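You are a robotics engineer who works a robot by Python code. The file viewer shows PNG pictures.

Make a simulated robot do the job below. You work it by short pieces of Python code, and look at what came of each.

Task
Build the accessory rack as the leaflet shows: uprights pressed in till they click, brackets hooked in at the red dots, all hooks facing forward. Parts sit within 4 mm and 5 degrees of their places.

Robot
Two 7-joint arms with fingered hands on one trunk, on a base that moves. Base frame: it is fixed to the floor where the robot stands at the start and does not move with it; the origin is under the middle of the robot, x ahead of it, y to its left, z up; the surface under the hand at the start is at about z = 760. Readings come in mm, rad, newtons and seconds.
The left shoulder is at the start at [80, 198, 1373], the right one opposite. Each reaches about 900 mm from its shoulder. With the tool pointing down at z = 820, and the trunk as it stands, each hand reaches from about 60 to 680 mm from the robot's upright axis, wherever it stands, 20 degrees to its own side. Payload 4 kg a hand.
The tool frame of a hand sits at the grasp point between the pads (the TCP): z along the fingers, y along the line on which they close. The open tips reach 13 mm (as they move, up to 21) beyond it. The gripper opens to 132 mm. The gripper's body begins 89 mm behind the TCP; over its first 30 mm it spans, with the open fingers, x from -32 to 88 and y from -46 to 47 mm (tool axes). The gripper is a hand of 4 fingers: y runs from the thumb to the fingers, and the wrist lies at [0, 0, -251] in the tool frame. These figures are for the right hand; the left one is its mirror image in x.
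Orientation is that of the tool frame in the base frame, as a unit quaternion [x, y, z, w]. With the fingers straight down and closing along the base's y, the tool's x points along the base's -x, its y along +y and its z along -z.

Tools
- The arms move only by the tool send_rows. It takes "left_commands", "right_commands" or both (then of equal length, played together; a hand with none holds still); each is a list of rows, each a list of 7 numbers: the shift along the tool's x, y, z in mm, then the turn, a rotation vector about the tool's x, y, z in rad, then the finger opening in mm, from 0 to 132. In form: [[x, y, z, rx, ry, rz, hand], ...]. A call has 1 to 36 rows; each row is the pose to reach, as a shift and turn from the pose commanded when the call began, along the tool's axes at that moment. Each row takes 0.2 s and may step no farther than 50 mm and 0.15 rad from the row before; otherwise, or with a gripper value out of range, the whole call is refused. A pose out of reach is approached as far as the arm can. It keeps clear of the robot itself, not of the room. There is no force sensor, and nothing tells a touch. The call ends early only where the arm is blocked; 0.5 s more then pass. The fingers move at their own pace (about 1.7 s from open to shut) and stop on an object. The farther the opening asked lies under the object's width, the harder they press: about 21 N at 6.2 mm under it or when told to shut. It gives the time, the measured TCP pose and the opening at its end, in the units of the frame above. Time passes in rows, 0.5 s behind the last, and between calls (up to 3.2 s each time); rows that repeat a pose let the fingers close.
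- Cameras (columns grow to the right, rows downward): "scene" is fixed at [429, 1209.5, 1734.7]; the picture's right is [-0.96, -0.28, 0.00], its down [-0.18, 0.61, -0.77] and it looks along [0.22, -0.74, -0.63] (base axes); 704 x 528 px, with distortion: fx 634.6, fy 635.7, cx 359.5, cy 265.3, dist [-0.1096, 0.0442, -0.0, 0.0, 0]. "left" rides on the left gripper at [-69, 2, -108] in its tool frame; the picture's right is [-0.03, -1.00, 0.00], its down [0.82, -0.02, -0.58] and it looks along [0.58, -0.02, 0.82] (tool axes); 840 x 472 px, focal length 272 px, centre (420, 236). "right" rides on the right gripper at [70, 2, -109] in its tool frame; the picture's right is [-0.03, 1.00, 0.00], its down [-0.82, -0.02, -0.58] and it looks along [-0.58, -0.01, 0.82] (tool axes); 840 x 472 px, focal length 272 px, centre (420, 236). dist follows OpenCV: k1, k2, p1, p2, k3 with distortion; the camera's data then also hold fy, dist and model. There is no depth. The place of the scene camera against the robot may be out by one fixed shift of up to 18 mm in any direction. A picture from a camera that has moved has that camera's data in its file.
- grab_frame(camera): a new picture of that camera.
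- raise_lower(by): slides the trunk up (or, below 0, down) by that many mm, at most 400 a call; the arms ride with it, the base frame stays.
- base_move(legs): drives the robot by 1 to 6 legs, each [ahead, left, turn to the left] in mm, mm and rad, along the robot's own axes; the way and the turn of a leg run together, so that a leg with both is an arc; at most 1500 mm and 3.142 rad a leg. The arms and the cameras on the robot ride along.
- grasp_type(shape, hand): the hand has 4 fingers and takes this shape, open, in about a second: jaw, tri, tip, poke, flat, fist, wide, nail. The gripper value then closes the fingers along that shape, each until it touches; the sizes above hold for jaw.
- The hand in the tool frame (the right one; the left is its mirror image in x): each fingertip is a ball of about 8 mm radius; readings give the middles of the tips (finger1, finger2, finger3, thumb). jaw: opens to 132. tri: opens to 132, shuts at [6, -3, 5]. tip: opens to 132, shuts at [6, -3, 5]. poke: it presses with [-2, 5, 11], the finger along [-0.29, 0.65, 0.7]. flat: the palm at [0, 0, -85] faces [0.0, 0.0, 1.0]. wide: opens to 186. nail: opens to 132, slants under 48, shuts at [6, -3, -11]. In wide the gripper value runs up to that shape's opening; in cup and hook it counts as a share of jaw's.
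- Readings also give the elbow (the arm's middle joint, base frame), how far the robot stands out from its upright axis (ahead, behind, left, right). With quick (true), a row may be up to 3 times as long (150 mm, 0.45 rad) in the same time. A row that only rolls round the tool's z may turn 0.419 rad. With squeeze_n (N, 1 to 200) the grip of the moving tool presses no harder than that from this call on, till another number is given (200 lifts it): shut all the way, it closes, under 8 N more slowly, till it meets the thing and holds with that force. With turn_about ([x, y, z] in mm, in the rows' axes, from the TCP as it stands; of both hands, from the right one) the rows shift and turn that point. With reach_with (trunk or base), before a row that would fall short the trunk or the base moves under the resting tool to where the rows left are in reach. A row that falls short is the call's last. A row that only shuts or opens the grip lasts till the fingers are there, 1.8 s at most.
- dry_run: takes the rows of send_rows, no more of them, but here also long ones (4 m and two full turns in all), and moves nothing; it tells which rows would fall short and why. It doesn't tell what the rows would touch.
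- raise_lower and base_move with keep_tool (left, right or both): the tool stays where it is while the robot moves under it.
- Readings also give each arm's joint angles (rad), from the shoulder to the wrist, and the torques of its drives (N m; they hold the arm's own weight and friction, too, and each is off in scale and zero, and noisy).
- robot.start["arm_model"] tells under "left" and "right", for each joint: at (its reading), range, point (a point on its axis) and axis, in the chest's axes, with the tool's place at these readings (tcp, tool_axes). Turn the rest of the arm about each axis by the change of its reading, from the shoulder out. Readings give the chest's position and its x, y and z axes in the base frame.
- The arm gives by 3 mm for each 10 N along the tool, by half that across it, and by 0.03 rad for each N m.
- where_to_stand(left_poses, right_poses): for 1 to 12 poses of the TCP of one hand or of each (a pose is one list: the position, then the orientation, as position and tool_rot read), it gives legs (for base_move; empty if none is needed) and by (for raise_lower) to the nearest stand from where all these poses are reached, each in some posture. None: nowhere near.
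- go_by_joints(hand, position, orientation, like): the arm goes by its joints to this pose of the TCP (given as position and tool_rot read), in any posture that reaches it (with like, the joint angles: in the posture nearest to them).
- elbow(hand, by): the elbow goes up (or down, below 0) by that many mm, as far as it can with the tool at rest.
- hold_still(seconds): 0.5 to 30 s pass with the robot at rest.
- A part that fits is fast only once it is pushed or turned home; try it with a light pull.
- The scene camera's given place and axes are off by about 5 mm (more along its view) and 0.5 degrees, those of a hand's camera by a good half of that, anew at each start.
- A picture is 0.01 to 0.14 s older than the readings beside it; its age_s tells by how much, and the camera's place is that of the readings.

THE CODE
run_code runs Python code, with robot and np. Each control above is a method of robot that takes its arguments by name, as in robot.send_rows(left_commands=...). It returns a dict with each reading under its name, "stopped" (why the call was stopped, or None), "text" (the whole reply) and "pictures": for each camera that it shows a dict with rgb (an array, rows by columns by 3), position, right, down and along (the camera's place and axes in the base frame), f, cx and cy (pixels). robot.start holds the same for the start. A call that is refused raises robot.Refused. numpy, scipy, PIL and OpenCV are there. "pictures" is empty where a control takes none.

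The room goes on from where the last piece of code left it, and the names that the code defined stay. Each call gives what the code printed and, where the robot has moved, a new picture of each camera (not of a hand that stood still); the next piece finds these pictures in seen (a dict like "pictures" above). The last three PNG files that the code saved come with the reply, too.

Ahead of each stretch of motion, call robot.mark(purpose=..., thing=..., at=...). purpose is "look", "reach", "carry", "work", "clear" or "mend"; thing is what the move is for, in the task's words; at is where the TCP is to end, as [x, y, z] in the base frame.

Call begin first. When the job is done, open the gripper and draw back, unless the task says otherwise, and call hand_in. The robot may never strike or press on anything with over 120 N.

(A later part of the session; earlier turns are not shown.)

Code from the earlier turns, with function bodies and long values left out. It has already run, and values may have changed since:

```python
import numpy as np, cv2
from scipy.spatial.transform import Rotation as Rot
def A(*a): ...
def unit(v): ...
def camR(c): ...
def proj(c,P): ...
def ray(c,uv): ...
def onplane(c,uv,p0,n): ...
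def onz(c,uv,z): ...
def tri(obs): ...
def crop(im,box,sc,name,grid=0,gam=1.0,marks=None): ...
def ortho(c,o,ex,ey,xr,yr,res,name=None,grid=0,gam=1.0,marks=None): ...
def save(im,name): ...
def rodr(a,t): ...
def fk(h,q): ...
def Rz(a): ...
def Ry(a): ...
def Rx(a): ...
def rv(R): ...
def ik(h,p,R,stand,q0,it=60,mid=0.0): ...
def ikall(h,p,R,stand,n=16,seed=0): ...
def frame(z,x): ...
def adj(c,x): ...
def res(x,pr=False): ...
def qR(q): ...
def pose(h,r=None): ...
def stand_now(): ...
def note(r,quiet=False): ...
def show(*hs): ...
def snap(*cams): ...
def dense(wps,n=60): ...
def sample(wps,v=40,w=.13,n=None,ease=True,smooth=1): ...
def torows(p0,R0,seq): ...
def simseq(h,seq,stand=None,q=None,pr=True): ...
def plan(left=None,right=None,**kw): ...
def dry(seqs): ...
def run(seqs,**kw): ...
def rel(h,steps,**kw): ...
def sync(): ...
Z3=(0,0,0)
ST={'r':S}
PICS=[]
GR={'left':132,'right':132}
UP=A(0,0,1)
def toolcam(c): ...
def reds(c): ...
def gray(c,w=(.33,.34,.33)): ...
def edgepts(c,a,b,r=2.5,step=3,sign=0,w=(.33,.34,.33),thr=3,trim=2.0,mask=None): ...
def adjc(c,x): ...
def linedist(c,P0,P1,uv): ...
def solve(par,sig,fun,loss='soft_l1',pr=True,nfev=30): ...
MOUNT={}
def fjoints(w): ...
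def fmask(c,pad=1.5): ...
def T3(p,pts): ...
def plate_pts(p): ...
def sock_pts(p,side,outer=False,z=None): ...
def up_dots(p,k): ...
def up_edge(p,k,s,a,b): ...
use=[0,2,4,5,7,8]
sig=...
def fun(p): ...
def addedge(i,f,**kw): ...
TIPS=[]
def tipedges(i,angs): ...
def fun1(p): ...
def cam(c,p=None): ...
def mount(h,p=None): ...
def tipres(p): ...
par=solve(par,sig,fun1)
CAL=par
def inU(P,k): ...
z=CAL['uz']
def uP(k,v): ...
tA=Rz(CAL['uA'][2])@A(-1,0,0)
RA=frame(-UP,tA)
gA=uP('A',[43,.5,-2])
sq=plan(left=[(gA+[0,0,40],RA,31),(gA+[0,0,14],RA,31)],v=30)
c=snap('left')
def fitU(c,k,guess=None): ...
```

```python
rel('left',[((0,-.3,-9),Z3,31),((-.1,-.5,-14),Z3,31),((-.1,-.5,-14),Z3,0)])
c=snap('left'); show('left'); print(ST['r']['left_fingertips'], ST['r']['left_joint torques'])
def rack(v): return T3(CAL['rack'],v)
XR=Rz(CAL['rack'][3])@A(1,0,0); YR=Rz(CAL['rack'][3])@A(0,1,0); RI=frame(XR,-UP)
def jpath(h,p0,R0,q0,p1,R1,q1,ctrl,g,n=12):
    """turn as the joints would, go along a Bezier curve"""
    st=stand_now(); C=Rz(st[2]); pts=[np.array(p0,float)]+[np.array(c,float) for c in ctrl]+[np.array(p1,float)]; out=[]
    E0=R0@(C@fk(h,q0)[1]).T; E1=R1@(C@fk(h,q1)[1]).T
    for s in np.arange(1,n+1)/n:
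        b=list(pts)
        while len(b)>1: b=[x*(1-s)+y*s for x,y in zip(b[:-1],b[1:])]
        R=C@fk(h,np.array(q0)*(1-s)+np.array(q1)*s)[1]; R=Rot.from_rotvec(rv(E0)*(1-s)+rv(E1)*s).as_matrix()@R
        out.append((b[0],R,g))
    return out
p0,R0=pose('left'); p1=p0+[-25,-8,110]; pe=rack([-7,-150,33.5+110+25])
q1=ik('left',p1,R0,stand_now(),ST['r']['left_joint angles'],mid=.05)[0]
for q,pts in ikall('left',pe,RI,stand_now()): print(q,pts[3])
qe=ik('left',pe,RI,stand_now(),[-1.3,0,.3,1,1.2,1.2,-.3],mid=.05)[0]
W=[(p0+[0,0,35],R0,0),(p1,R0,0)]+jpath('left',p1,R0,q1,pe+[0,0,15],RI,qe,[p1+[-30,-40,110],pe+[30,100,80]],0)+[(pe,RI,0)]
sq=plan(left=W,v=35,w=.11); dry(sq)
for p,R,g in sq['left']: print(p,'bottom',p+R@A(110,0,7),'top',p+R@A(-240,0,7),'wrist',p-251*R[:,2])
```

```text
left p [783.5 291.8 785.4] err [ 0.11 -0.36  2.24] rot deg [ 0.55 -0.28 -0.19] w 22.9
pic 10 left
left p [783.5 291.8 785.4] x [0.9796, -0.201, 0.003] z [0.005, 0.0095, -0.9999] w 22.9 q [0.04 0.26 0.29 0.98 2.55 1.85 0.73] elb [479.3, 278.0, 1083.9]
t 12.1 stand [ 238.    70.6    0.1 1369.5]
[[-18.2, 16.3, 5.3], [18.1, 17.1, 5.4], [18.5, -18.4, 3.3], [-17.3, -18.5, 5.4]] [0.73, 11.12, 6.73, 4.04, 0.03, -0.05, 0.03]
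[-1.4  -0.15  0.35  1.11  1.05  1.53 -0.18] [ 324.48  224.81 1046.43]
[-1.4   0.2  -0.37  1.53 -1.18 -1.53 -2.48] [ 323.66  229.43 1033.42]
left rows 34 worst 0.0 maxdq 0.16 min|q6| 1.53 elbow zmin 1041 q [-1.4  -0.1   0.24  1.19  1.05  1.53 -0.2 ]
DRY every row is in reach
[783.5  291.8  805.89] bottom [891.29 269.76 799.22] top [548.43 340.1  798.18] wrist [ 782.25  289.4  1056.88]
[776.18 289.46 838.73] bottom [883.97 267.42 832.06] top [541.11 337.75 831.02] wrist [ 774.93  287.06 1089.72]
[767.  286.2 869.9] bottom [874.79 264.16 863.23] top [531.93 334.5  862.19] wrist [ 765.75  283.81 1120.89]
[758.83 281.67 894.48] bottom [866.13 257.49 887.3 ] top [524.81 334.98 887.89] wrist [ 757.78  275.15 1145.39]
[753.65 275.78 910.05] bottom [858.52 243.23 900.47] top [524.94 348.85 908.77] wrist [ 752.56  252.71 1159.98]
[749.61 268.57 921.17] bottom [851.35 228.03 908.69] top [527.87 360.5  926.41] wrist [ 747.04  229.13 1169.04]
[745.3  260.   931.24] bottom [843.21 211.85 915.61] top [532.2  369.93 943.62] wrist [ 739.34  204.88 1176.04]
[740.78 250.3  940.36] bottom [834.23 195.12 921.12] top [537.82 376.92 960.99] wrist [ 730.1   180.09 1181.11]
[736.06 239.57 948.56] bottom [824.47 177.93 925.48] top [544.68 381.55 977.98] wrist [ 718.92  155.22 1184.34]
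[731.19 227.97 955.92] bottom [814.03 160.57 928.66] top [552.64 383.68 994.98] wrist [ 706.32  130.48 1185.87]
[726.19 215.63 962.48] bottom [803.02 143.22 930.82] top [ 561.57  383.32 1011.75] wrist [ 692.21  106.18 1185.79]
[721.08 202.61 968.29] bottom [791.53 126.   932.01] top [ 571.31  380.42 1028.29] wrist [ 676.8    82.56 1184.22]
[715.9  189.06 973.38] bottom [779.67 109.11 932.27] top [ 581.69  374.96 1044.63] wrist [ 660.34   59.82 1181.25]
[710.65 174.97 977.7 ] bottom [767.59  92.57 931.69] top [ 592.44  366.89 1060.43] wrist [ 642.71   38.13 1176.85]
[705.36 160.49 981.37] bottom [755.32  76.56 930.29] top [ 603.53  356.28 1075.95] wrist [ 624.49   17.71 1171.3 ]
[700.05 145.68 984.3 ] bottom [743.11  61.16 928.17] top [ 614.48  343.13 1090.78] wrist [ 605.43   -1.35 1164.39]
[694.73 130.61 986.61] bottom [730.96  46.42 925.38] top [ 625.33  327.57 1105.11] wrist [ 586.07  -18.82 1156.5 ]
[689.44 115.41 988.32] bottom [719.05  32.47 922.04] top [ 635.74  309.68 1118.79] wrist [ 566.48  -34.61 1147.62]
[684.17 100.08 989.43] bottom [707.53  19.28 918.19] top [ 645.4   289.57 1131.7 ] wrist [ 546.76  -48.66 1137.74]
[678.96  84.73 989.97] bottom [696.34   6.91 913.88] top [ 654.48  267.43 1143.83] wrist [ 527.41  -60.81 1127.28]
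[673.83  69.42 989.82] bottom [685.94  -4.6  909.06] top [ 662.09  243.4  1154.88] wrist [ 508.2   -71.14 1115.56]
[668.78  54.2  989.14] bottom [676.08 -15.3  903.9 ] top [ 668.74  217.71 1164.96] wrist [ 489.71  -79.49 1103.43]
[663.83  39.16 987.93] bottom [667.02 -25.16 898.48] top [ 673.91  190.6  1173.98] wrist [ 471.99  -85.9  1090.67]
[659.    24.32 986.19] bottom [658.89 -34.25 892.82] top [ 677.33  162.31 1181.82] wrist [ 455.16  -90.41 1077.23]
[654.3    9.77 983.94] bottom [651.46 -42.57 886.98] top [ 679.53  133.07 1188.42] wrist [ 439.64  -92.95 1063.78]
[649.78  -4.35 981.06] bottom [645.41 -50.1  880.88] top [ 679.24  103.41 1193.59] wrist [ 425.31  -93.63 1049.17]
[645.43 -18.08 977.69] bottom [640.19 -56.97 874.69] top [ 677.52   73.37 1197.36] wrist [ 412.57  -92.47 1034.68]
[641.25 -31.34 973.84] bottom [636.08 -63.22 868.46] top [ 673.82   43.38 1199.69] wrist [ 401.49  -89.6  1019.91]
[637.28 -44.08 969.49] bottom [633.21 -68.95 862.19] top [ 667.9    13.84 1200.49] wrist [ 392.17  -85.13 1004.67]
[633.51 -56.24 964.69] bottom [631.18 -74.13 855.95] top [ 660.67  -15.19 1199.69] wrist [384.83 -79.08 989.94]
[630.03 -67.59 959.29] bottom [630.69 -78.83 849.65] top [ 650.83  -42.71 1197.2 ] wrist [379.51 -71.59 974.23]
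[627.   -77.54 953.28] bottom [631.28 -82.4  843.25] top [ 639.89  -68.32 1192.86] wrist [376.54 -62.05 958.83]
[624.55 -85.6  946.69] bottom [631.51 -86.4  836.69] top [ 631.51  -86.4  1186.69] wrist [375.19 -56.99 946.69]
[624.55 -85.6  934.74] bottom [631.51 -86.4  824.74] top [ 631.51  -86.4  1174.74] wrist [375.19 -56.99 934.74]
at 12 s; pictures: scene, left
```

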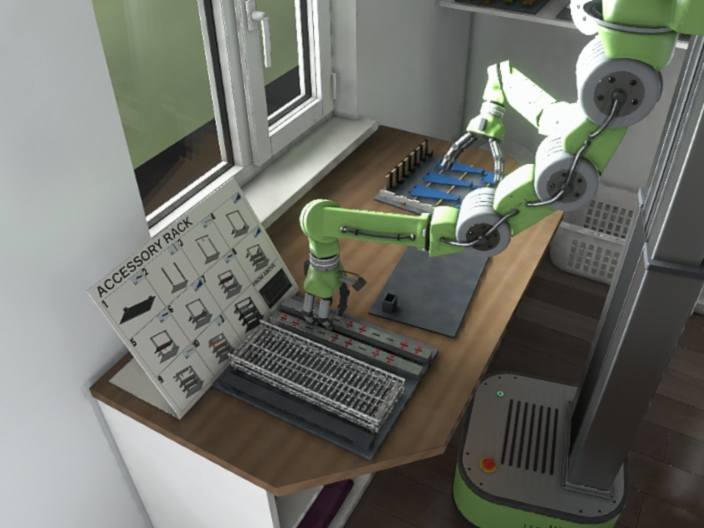

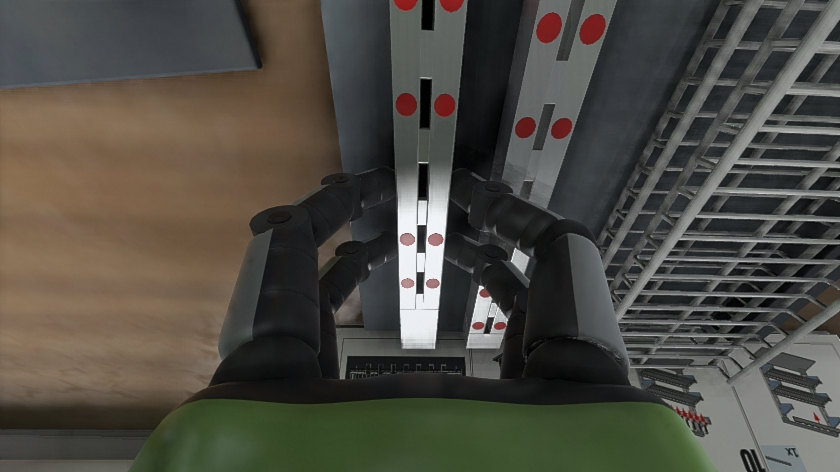

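```python
robot.mark(purpose='carry',thing='first upright',at=rack([-7,-150,110]).round().tolist())
rel('left',[((0,0,8),Z3,0),((-1,0,22),Z3,0),((-5,-1,45),Z3,0),((-12,-4,75),Z3,0),((-18,-6,95),Z3,0)])
c=snap('left'); snap('scene'); show('left'); print(ST['r']['left_fingertips'], ST['r']['left_joint torques'])
print(reds(PICS[10]),reds(c))
```

```text
left p [765.7 287.7 877.2] err [ 0.31  1.54 -0.96] rot deg [ 0.1  -0.13 -0.19] w 22.9
pic 11 left
pic 12 scene
left p [765.7 287.7 877.2] x [0.9796, -0.2009, 0.0018] z [0.0022, 0.0018, -1.0] w 22.9 q [0.04 0.08 0.57 1.18 2.31 2.29 0.49] elb [458.1, 274.6, 1091.3]
t 13.6 stand [ 239.6   71.3    0.1 1369.5]
[[-18.2, 16.3, 5.3], [18.1, 16.8, 3.6], [18.2, -17.8, 3.0], [-17.3, -17.0, 4.4]] [-0.26, 13.28, 10.19, 6.32, -0.04, 0.05, 0.01]
[[548.56  27.54 580.  ]
 [592.01  28.92 560.  ]
 [405.76 104.38 364.  ]
 [444.24 105.27 379.  ]
 [524.92 127.3  297.  ]
 [561.38 128.15 305.  ]
 [439.1  239.13  15.  ]
 [483.99 293.35  41.  ]
 [477.83 325.47  53.  ]
 [499.68 325.6   55.  ]
 [678.47 411.32  12.  ]
 [690.11 415.52  66.  ]
 [816.11 417.64  15.  ]
 [701.82 418.89  19.  ]] [[496.9   68.03 140.  ]
 [519.5   68.7  136.  ]
 [403.77 103.74 387.  ]
 [442.08 104.6  386.  ]
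 [488.38 120.17  97.  ]
 [508.96 120.7   98.  ]
 [470.59 230.7   21.  ]
 [434.33 239.54  84.  ]
 [730.68 398.03   5.  ]]
at 14 s; pictures: scene, left
```

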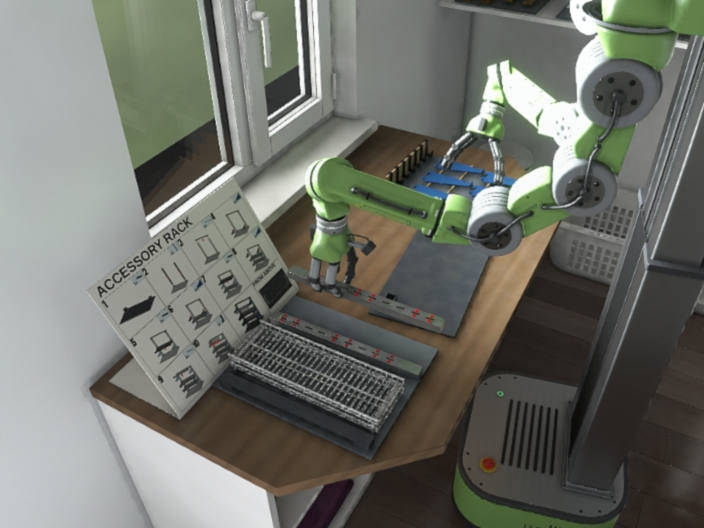

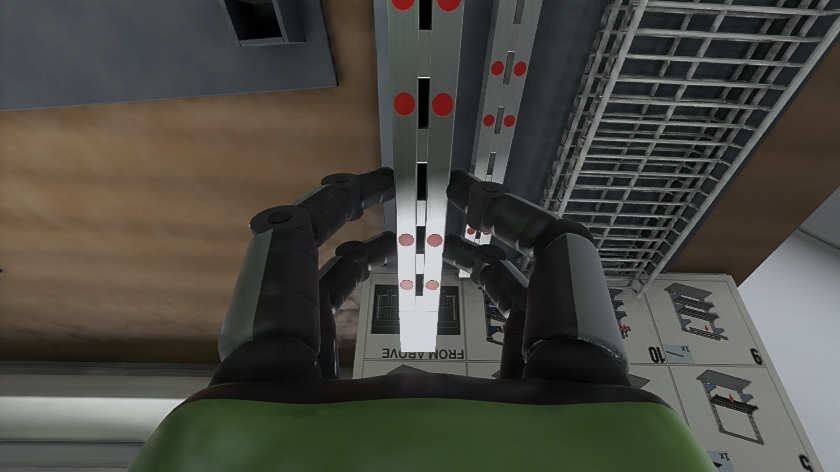

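```python
p1,R1=pose('left'); q1=ST['r']['left_joint angles']; pe=rack([-9,-150,33.5+110+25])
W=jpath('left',p1,R1,q1,pe+[0,0,8],RI,qe,[p1+[-35,-15,95],pe+[45,170,55]],0)+[(pe,RI,0)]
sq=plan(left=W,v=35,w=.11); r=dry(sq)
print(min(min((p+R@A(110,0,7))[2],(p+R@A(-240,0,7))[2]) for p,R,g in sq['left']), min(np.linalg.norm(p-251*R[:,2]-A(323,-135,1100)) for p,R,g in sq['left']))
if 'every row' in r['text']:
    run(sq); snap('scene','left','right'); show()
```

```text
left rows 30 worst 0.0 maxdq 0.11 min|q6| 1.55 elbow zmin 1041 q [-1.41 -0.1   0.24  1.19  1.05  1.55 -0.21]
DRY every row is in reach
824.7400785371824 141.95583838079924
left err [ 0.43 -0.02 -0.14] rot deg [ 0.26  0.31 -0.18] w 22.9
pic 13 scene
pic 14 left
pic 15 right
left p [623.  -85.4 934.6] x [-0.0054, 0.0046, -1.0] z [0.9931, -0.1171, -0.0059] w 22.9 q [-1.4  -0.27  0.63  0.9   1.03  1.54 -0.14] elb [326.5, 220.9, 1062.6]
right p [ 558.8 -234.5  880.6] x [-0.2087, -0.7926, -0.5729] z [0.1494, 0.5531, -0.8196] w 131.8 q [ 0.88 -0.61  1.09  1.17  2.61  2.6  -1.56] elb [325.3, -134.2, 1104.7]
t 20.7 stand [ 238.2   69.5    0.1 1369.2]
at 21 s; pictures: scene, left
```

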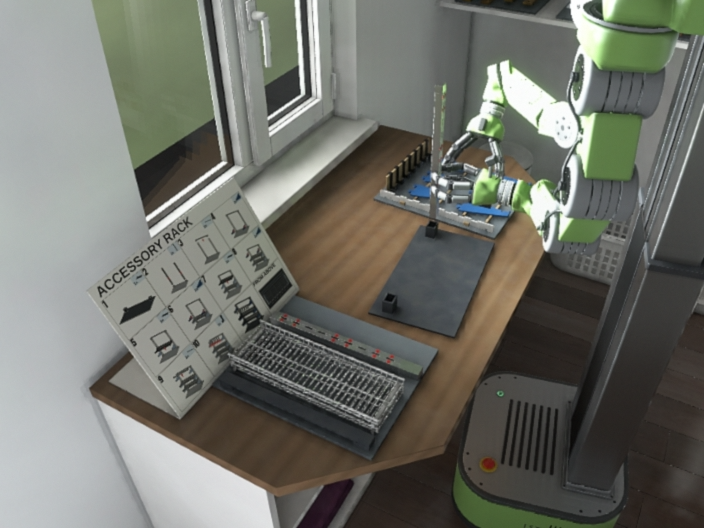

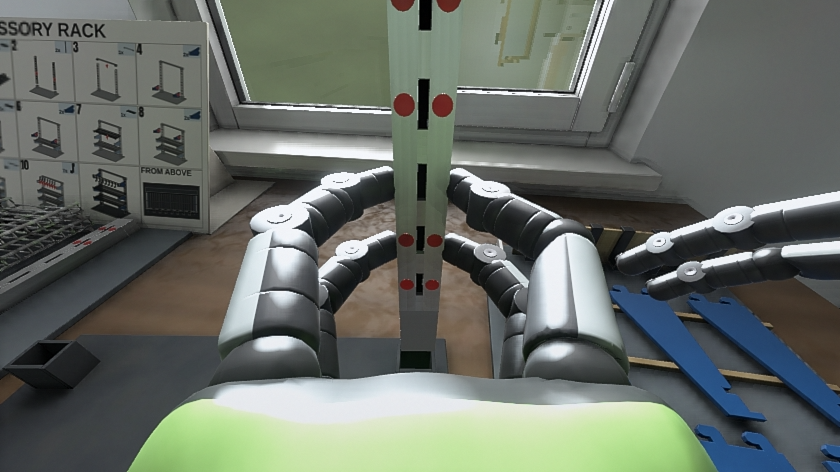

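```python
# upright frame: origin at the middle of its foot, x to the back, y left, z up
def PR(v): return np.array(v[:3],float),Rot.from_rotvec(np.radians(v[3:6])).as_matrix()
def XF(v,pts):
    """v: pose in the rack frame (mm, deg)"""
    t,R=PR(v); return rack(np.array(pts,float)@R.T+t)
def torack(P): return (np.array(P)-CAL['rack'][:3])@Rz(CAL['rack'][3])
UD=np.array([[-9,s*7.4,67+32*i] for i in(0,1,3,4,7,8) for s in(1,-1)])
def ubox(v):
    c=[(9,12.5),(9,-12.5),(-9,-12.5),(-9,12.5)]; L=[]
    for k in range(4):
        a,b=c[k],c[(k+1)%4]; L+=[XF(v,np.linspace([*a,0],[*a,350],12)),XF(v,[[*a,0],[*b,0]]),XF(v,[[*a,350],[*b,350]])]
    return L
v=A(-2,-150,58.5,0,0,0)
def socklines(s): return [sock_pts(CAL,s,o)[[0,1,2,3,0]] for o in(0,1)]
for i,box,sc_,nm in((14,(380,225,460,385),8,'a.png'),(15,(340,165,480,400),6,'b.png'),(13,(410,75,470,245),8,'c.png')):
    c=cam(i); a=crop(c,box,sc_,None,grid=10,gam=.6); b=crop(c,box,sc_,None,gam=.6,marks=[proj(c,l) for l in ubox(v)+socklines(-1)]); save(np.hstack([a,b]),nm)
```

```text
at 21 s; pictures: a.png, b.png, c.png
```

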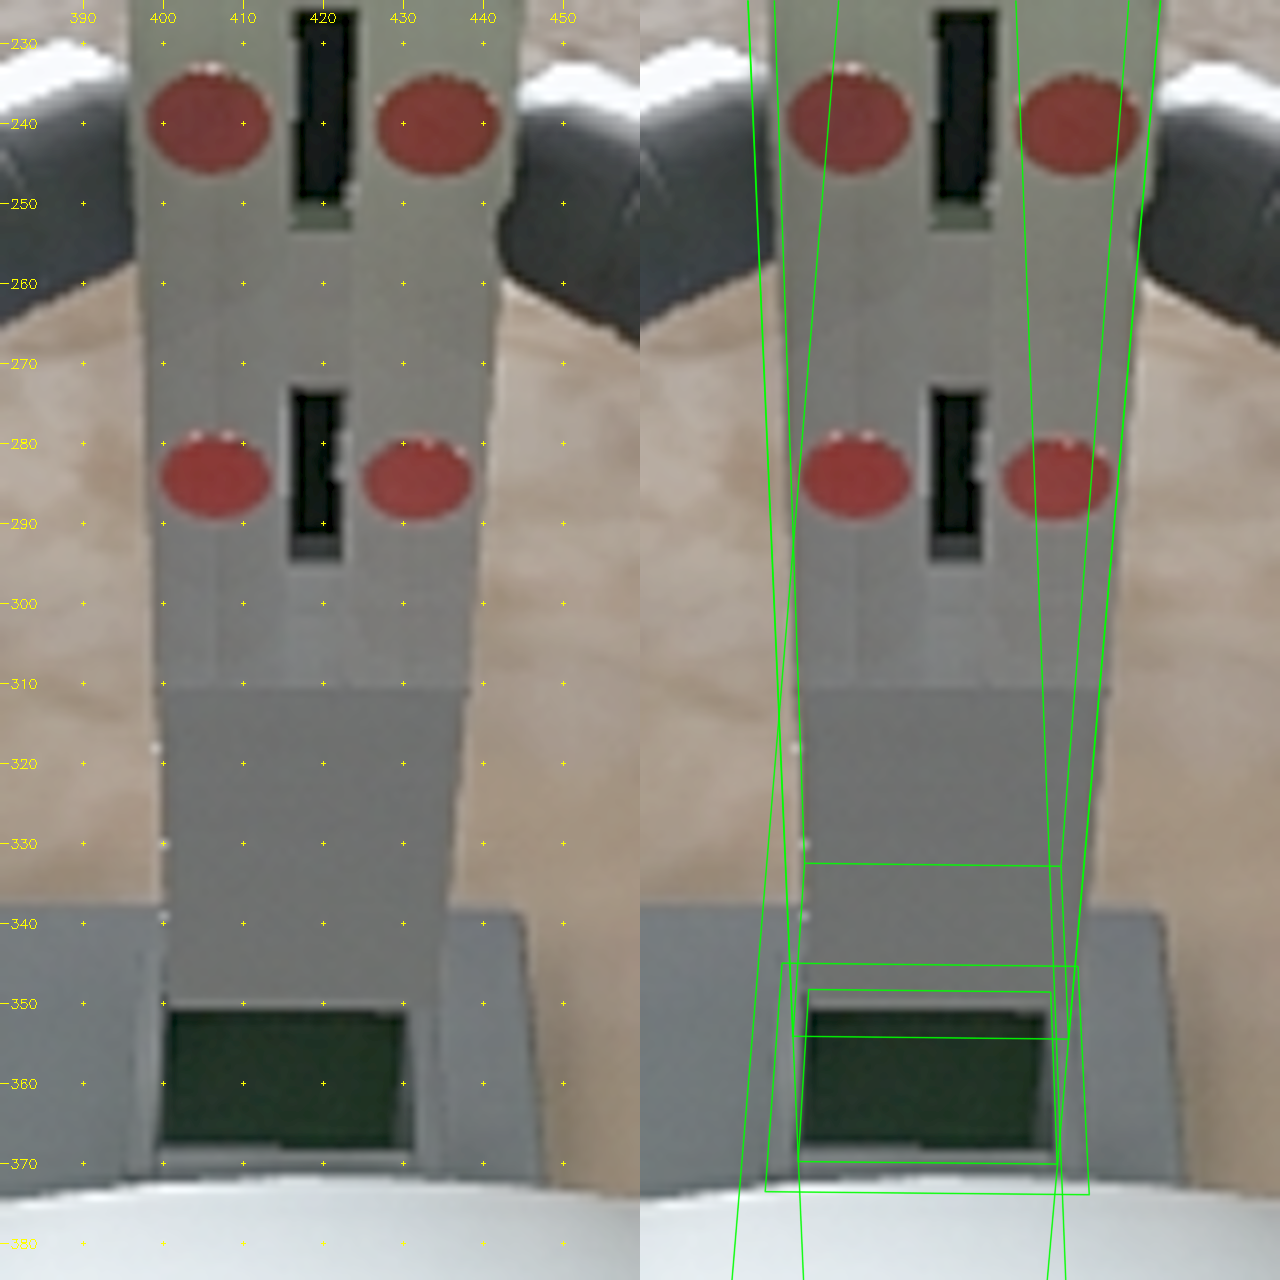

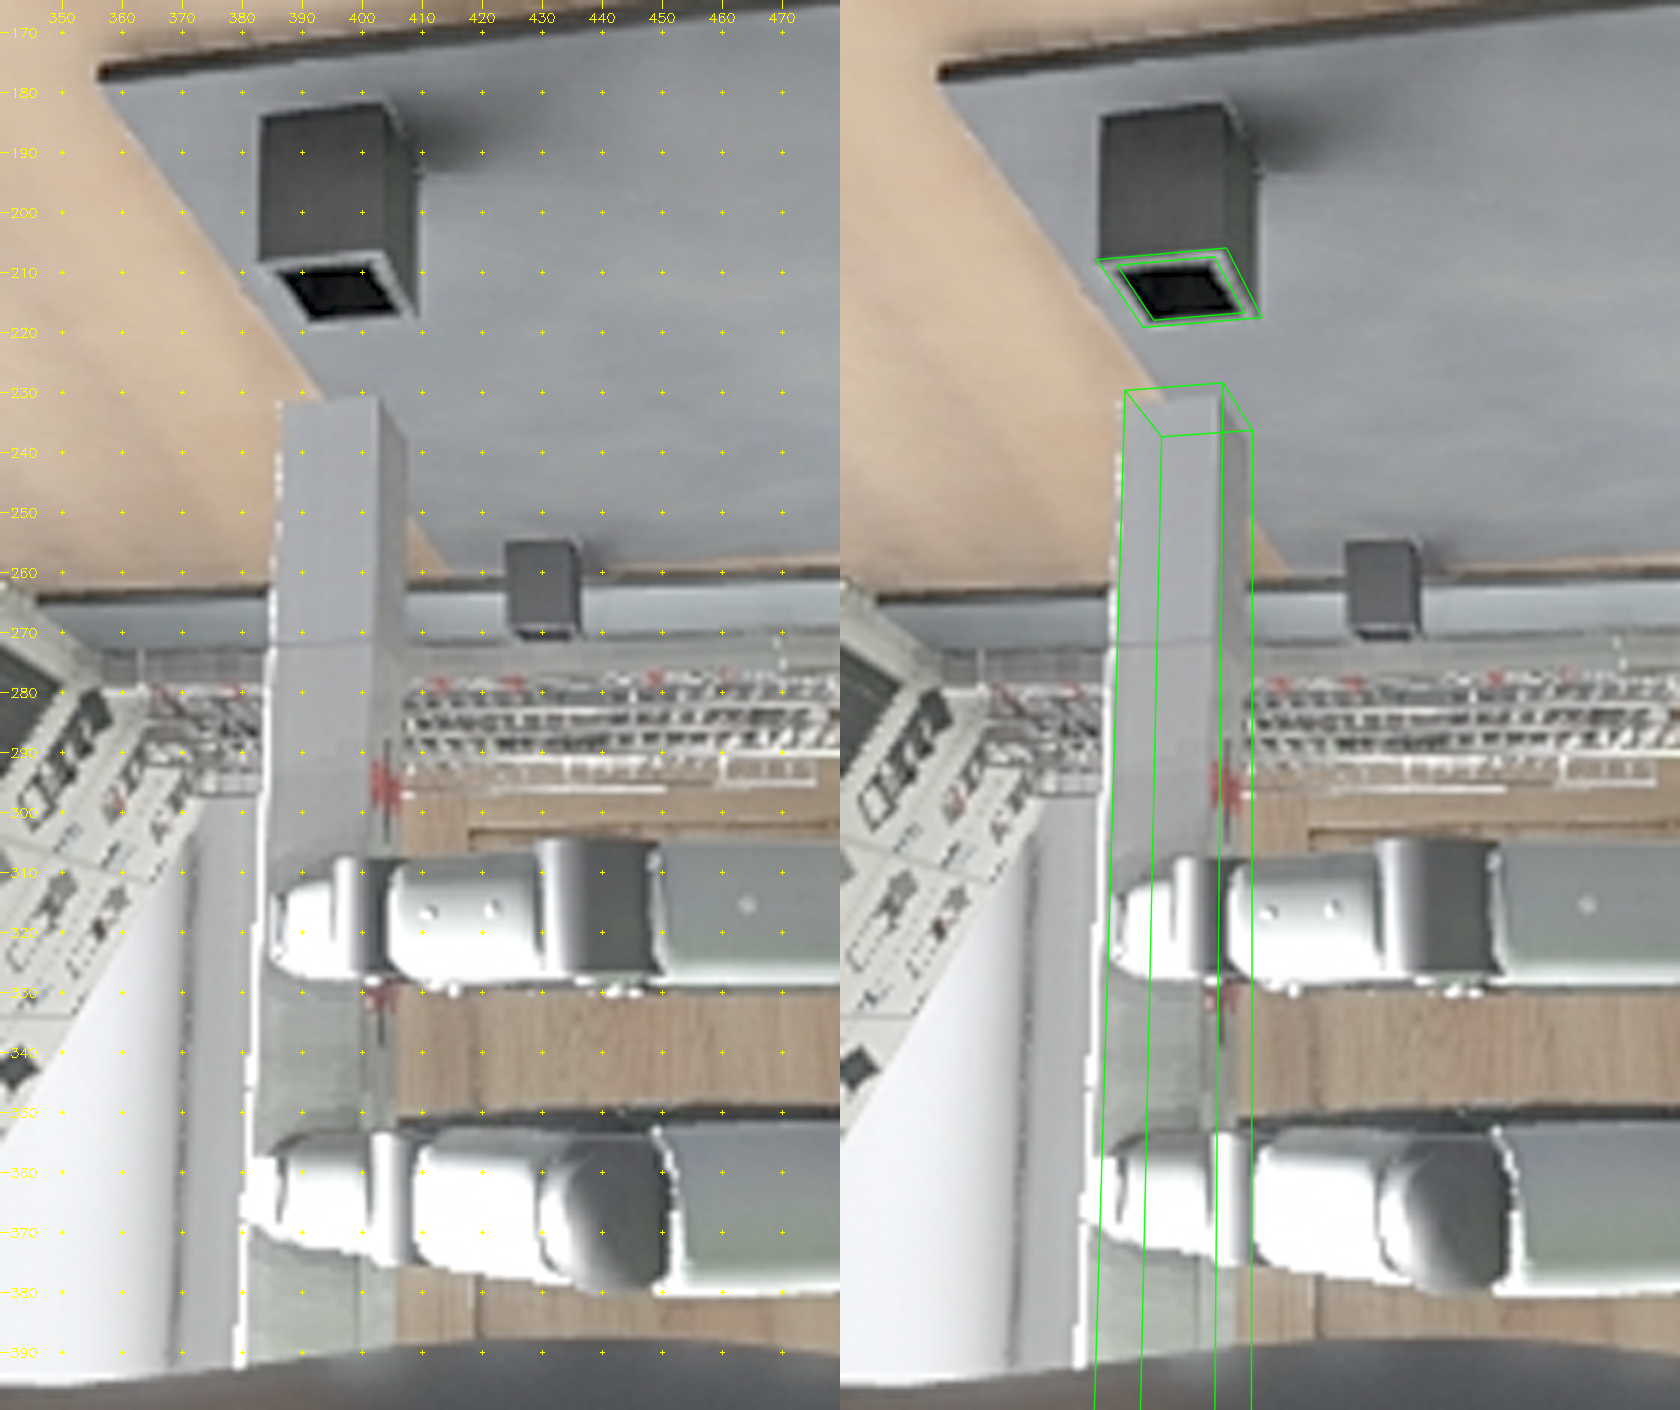

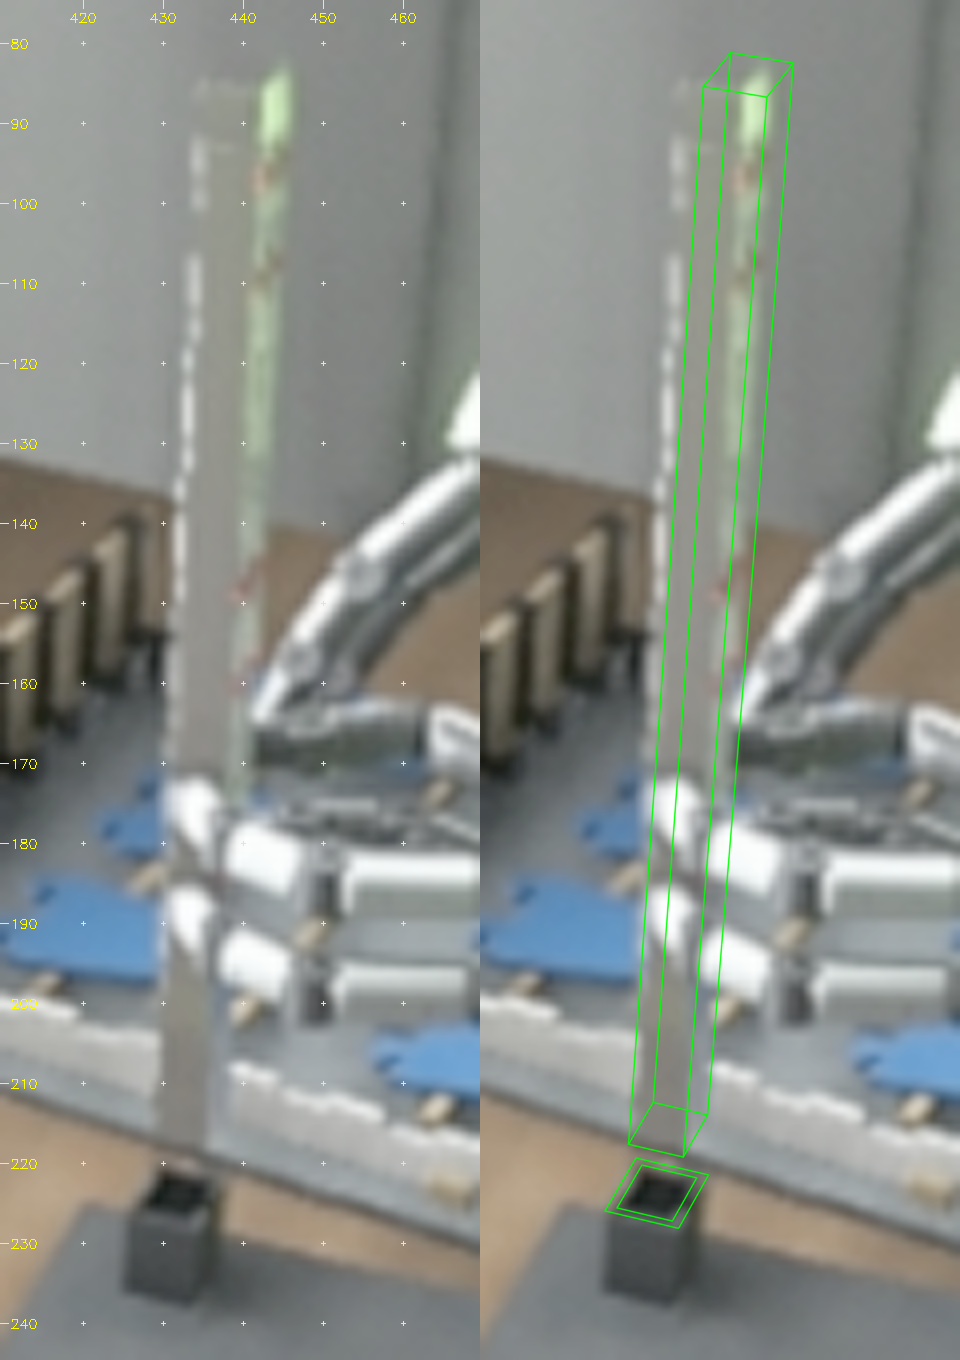

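```python
lib6=r'''
BR=(-1,0,1)
def reds(c,thr=30):
    im=c['rgb'].astype(float); w=(im[...,0]-np.maximum(im[...,1],im[...,2]))
    m=(w>thr)&(np.abs(im[...,1]-im[...,2])<.33*w)
    n,l,st,ce=cv2.connectedComponentsWithStats(m.astype(np.uint8)); out=[]
    for i in range(1,n):
        if st[i,4]<4: continue
        x,y,ww_,hh=st[i,:4]
        if x<3 or y<3 or x+ww_>im.shape[1]-3 or y+hh>im.shape[0]-3: continue
        sl=(slice(y-2,y+hh+2),slice(x-2,x+ww_+2)); mi=(l[sl]==i)
        mm=cv2.dilate(mi.astype(np.uint8),np.ones((3,3)))>0; top=np.median(w[sl][mi]); ww=np.clip(w[sl]-.25*top,0,.55*top)*mm
        Y,X=np.nonzero(mm); s=ww.sum(); out.append((x-2+np.sum(X*ww[Y,X])/s,y-2+np.sum(Y*ww[Y,X])/s,st[i,4]))
    return np.array(out).reshape(-1,3)
class Fit:
    def __init__(s,ids,par,sig,ns=(.6,.6,.6,1.6,1.6,1.6)):
        s.ids=list(ids); s.p={k:CAL[k] for k in CAL if not k.startswith('_0')}; s.p.update(par); s.sig=dict(sig); s.E=[]; s.P=[]; s.X=[]
        for i in ids:
            s.p['n%d'%i]=np.zeros(6); s.sig['n%d'%i]=A(ns) if PICS[i]['name']!='scene' else A(.3,.3,.3,.2,.2,.2)
    def edge(s,i,f,sd=.3,usemask=True,extra=None,**kw):
        c=cam(i,s.p); a,b=f(s.p); P=a+(b-a)*np.linspace(0,1,2)[:,None]; 
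        n=1 if np.linalg.norm(b-a)<45 else 6
        P=a+(b-a)*np.linspace(0,1,n+1)[:,None]; dep=(P-c['position'])@c['along']; uv=proj(c,P); m=fmask(PICS[i]) if usemask else None
        if extra is not None: m=extra if m is None else m|extra
        k={'trim':1.5,'step':3 if n==1 else 5,'r':2,**kw}
        pts=[edgepts(PICS[i],uv[j],uv[j+1],mask=m,**k) for j in range(n) if dep[j]>20 and dep[j+1]>20]
        pts=np.concatenate(pts) if pts else []
        if len(pts): s.E.append((i,f,pts,sd))
    def pt(s,i,f,uv,sd=.4): s.P.append((i,f,np.array(uv,float),sd))
    def dots(s,i,f,maxd=6,sd=.25,minarea=8,usemask=True):
        d=reds(PICS[i]); c=cam(i,s.p); W=f(s.p); uv=proj(c,W); m=fmask(PICS[i]); n=0
        for q in d:
            e=np.linalg.norm(uv-q[:2],axis=1); j=np.argmin(e)
            if e[j]<maxd and q[2]>=minarea and not(usemask and m is not None and m[int(q[1]),int(q[0])]): s.pt(i,lambda p,j=j:f(p)[j],q[:2],sd); n+=1
        return n
    def plate(s,i,ks,**kw):
        for k in ks:
            k,a,b=k if isinstance(k,tuple) else (k,0,1)
            def f(p,k=k,a=a,b=b): P=plate_pts(p); d=P[(k+1)%4]-P[k]; return P[k]+d*a,P[k]+d*b
            s.edge(i,f,**{'w':BR,'thr':1.5,'r':2.5,**kw})
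    def sock(s,i,side,ks,**kw):
        for k in ks:
            def f(p,k=k): P=sock_pts(p,side); return P[k],P[(k+1)%4]
            s.edge(i,f,**kw)
    def res(s,p):
        C={i:cam(i,p) for i in s.ids}; r=[]
        for i,f,uv,sd in s.P: r.append(np.ravel(proj(C[i],f(p))-uv)/sd)
        for i,f,uv,sd in s.E: r.append(linedist(C[i],*f(p),uv)/(sd*max(1,np.sqrt(len(uv)/5))))
        for f in s.X: r.append(np.ravel(f(p)))
        return np.concatenate(r)
    def solve(s,pr=True,det=False):
        s.p=solve(s.p,s.sig,s.res,pr=pr)
        if det:
            C={i:cam(i,s.p) for i in s.ids}
            print('  E',[(i,len(uv),round(float(np.median(linedist(C[i],*f(s.p),uv))),2)) for i,f,uv,sd in s.E])
            print('  P',[(i,np.round(proj(C[i],f(s.p))-uv,1).tolist()) for i,f,uv,sd in s.P])
            print('  n',{i:np.round(s.p['n%d'%i],1).tolist() for i in s.ids})
        return s.p
    def view(s,i,box,sc,lines=(),gam=.7,both=False):
        c=cam(i,s.p); mk=[proj(c,l) for l in lines]
        im=crop(c,box,sc,None,gam=gam,marks=mk)
        for j,f,uv,sd in s.E:
            if j==i:
                for q in (uv-[max(box[0],0),max(box[1],0)]+.5)*sc-.5: cv2.circle(im,(int(round(q[0])),int(round(q[1]))),2,(255,0,255),-1)
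        return np.hstack([crop(c,box,sc,None,gam=gam,grid=10 if sc>=5 else 20),im]) if both else im
def seg(key,a,b): return lambda p: tuple(XF(p[key],[a,b]))
def inhand(h,v):
    """pose of a thing (rack frame vector) in the tool frame"""
    t,R=PR(v); Rr=Rz(CAL['rack'][3]); p,T=pose(h); return T.T@(rack(t)-p),T.T@Rr@R
def tcp_for(ih,v):
    t,R=PR(v); Rw=Rz(CAL['rack'][3])@R; T=Rw@ih[1].T; return rack(t)-T@ih[0],T
def steer(h,v0,vs,**kw):
    """move the held thing from rack pose v0 through the poses vs, relative to the last command"""
    ih=inhand(h,v0); p,T=pose(h); st=[]
    for v in vs:
        g=GR[h]
        if len(v)==7: g=v[6]
        p2,T2=tcp_for(ih,A(v[:6])); st.append((p2-p,np.degrees(rv(T2@T.T)),g))
    return rel(h,st,**kw)
'''
open('lib6.py','w').write(lib6); exec(lib6)
F=Fit([13,14,15],dict(o=A(-2,-150,60.5,0,1.3,0)),dict(o=A(10,10,10,3,3,3)))
F.plate(14,[(0,.1,.95),(1,0,.2)],r=4); F.plate(15,[0,2,3]); F.sock(15,-1,range(4)); F.sock(14,-1,[1,2,3],r=3,usemask=False)
print(F.dots(14,lambda p:XF(p['o'],UD))); F.solve(False)
for s_ in(1,-1): F.edge(14,seg('o',[-9,s_*12.5,2],[-9,s_*12.5,170]),r=3)
F.edge(14,seg('o',[-9,-9,0],[-9,9,0]),r=3)
F.edge(15,seg('o',[-9,-12.5,2],[-9,-12.5,42]),thr=1.5);F.edge(15,seg('o',[9,-12.5,2],[9,-12.5,160]),w=BR,thr=1.5);F.edge(15,seg('o',[-9,12.5,2],[-9,12.5,160]),w=BR,thr=1.5);F.edge(15,seg('o',[9,-12.5,0],[0,-12.5,0]),w=BR,thr=1.5)
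F.pt(15,lambda p:XF(p['o'],[-9,-12.5,0]),(402.7,230.8))
p=F.solve(det=True)
save(np.hstack([F.view(14,(380,225,460,385),8,ubox(p['o'])+socklines(-1)),F.view(15,(360,175,440,335),8,ubox(p['o'])+socklines(-1)),F.view(13,(410,75,470,235),8,ubox(p['o']))]),'a.png')
print(inhand('left',p['o']))
```

```text
6
   o [  -2.11 -151.5    60.53   -0.28    1.03   -0.4 ] +- [0.18 0.15 0.23 0.08 0.09 0.41]
   n 278 median|r| 0.29 >3: 16
  E [(14, 24, -0.14), (14, 9, 0.07), (15, 17, -0.15), (15, 22, 0.02), (15, 11, 0.14), (15, 3, 0.13), (15, 5, 0.18), (15, 3, 0.1), (15, 5, 0.29), (14, 7, -0.39), (14, 10, -3.97), (14, 7, -0.13), (14, 39, 0.09), (14, 37, -0.02), (14, 8, 0.11), (15, 12, -0.11), (15, 21, -0.09), (15, 22, -0.08), (15, 2, 0.25)]
  P [(14, [0.1, -0.1]), (14, [0.0, -0.0]), (14, [-0.0, -0.1]), (14, [-0.0, -0.1]), (14, [0.1, -0.0]), (14, [-0.2, 0.0]), (15, [-0.0, -0.2])]
  n {13: [0.0, -0.0, -0.0, 0.0, -0.0, -0.0], 14: [0.1, 0.0, -1.8, 2.7, -0.4, 1.2], 15: [0.1, -1.0, -0.2, 0.6, -1.8, -0.7]}
(array([107.79,  -1.93,   7.1 ]), array([[ 0.01,  0.01, -1.  ],
       [-0.  ,  1.  ,  0.01],
       [ 1.  ,  0.  ,  0.01]]))
at 21 s; pictures: a.png
```

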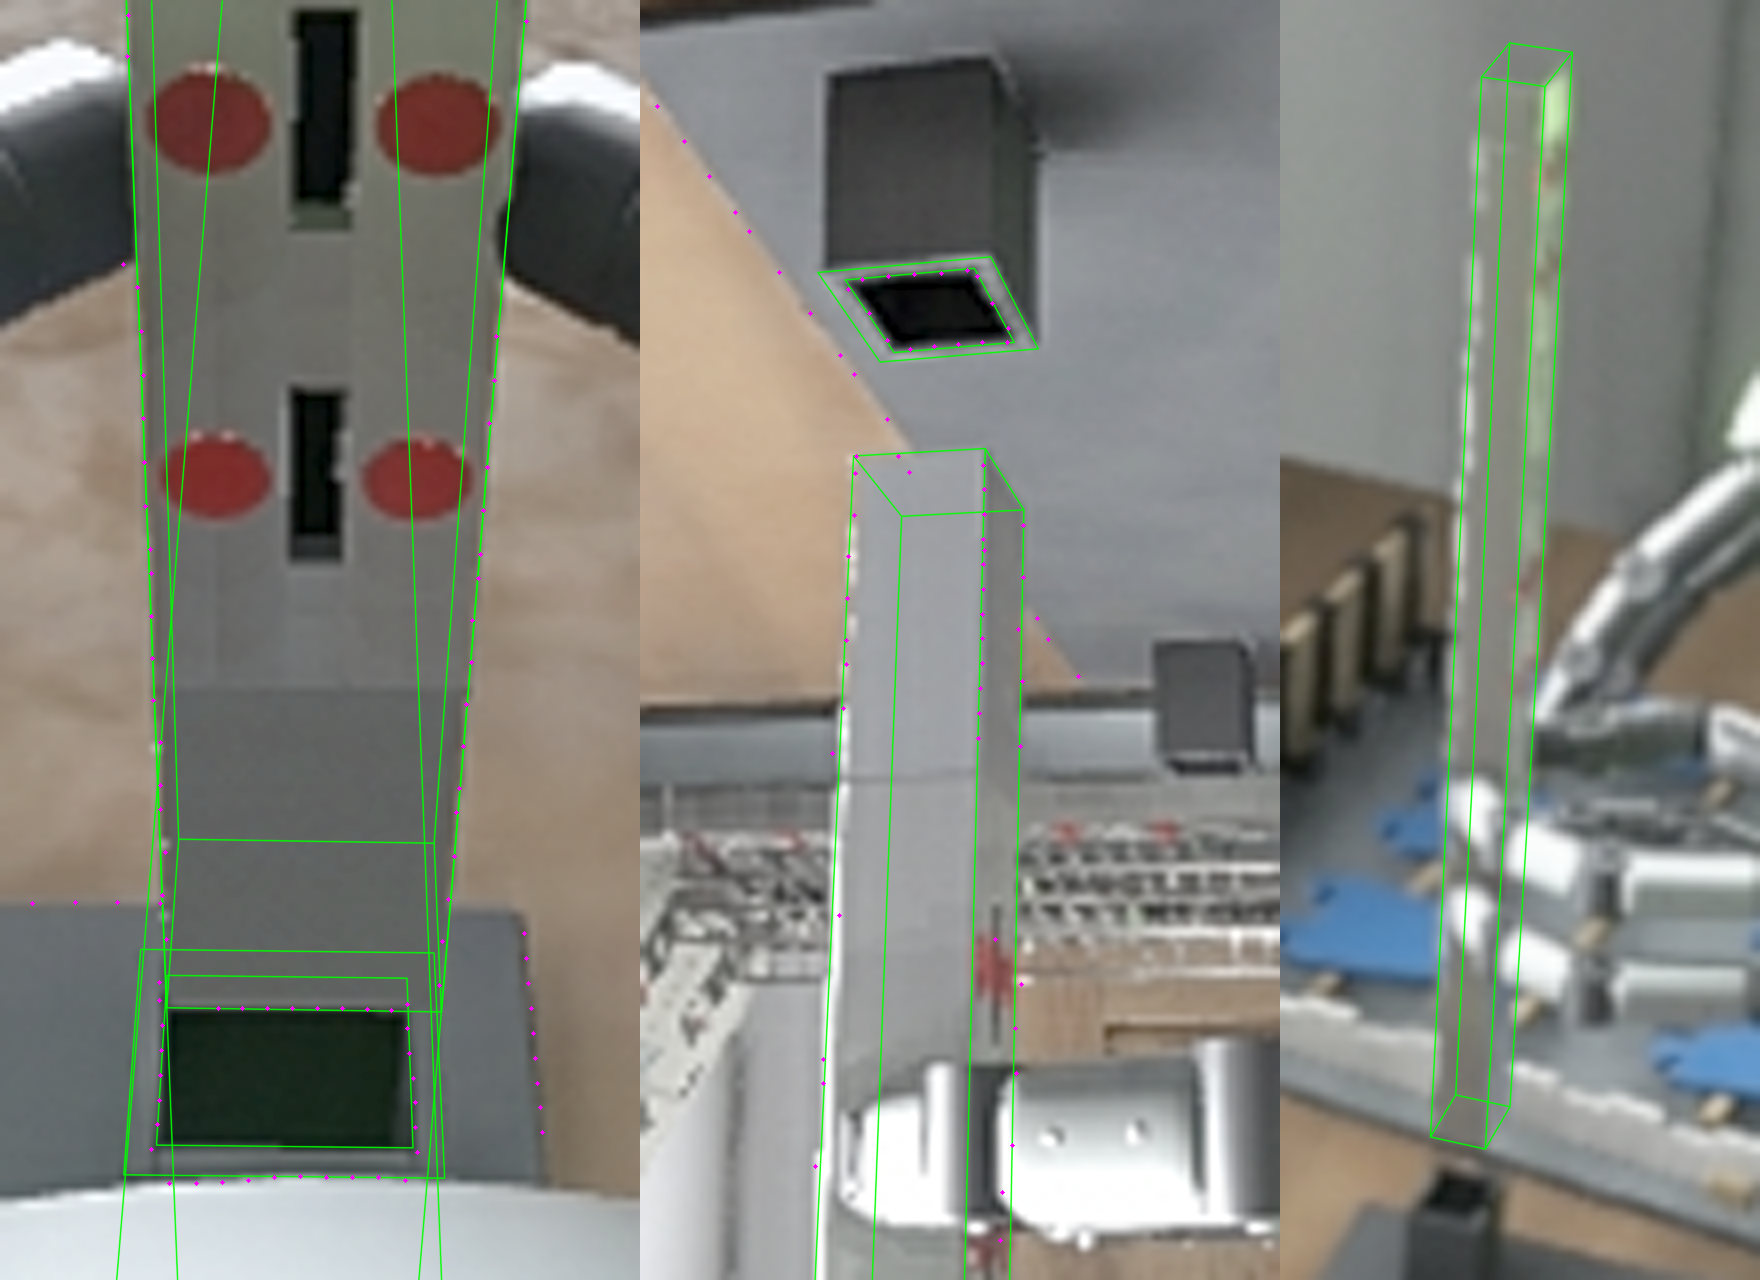

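```python
v0=F.p['o']
steer('left',v0,[(-.5,-150.3,48,0,.2,0),(0,-150,39,0,0,0),(0,-150,37,0,0,0)])
cs_,cl_,cr_=snap('scene','left','right')
def fit_up(ids,side,v,det=False,top=False):
    s_,l_,r_=ids
    F=Fit(ids,dict(o=A(v)),dict(o=A(5,5,5,2,2,1)))
    F.plate(l_,[(0,.1,.95),(1,0,.2)] if side<0 else [(0,.05,.9),(3,.8,1)],r=4); F.plate(r_,[0,2,3]); F.dots(l_,lambda p:XF(p['o'],UD)); F.solve(False)
    for s in(1,-1): F.edge(l_,seg('o',[-9,s*12.5,10],[-9,s*12.5,170]),r=2)
    F.edge(l_,seg('o',[-9,-9,0],[-9,9,0]),r=2)
    if side<0:
        F.sock(r_,-1,[1,2],r=1.5)
        F.edge(r_,seg('o',[-9,-12.5,8],[-9,-12.5,42]),thr=1.5);F.edge(r_,seg('o',[9,-12.5,12],[9,-12.5,160]),w=BR,thr=1.5);F.edge(r_,seg('o',[-9,12.5,12],[-9,12.5,160]),w=BR,thr=1.5);F.edge(r_,seg('o',[9,-12.5,0],[-9,-12.5,0]),r=1.5)
    F.solve(det=det); return F
F=fit_up([c['id'] for c in(cs_,cl_,cr_)],-1,(0,-150,37,0,0,0),det=True); p=F.p
save(np.hstack([F.view(cl_['id'],(385,310,455,385),11,ubox(p['o'])+socklines(-1),gam=.6,both=True),]),'a.png')
save(F.view(cr_['id'],(365,175,425,250),11,ubox(p['o'])+socklines(-1),both=True),'b.png')
```

```text
left p [624.9 -84.1 911.6] err [2.06 0.38 0.51] rot deg [0.12 0.22 0.15] w 22.9
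pic 16 scene
pic 17 left
pic 18 right
   o [   0.83 -150.53   36.18   -0.26   -0.19    0.71] +- [0.2  0.17 0.21 0.08 0.09 0.39]
   n 247 median|r| 0.22 >3: 4
  E [(17, 29, -0.08), (17, 12, 0.03), (18, 14, -0.09), (18, 22, 0.06), (18, 13, 0.18), (17, 40, 0.02), (17, 36, -0.04), (17, 8, -0.02), (18, 4, -0.03), (18, 2, 0.73), (18, 9, 0.03), (18, 18, -0.08), (18, 23, -0.13), (18, 5, 0.12)]
  P [(17, [0.1, -0.0]), (17, [0.0, -0.0]), (17, [-0.0, -0.0]), (17, [0.1, -0.1]), (17, [-0.1, 0.3]), (17, [-0.1, 0.0])]
  n {16: [0.0, 0.0, 0.0, -0.0, -0.0, 0.0], 17: [-0.0, 1.2, -1.1, 3.2, 0.5, 1.9], 18: [0.3, -0.8, 0.1, 0.2, -1.6, -0.8]}
at 22 s; pictures: scene, left, a.png, b.png
```

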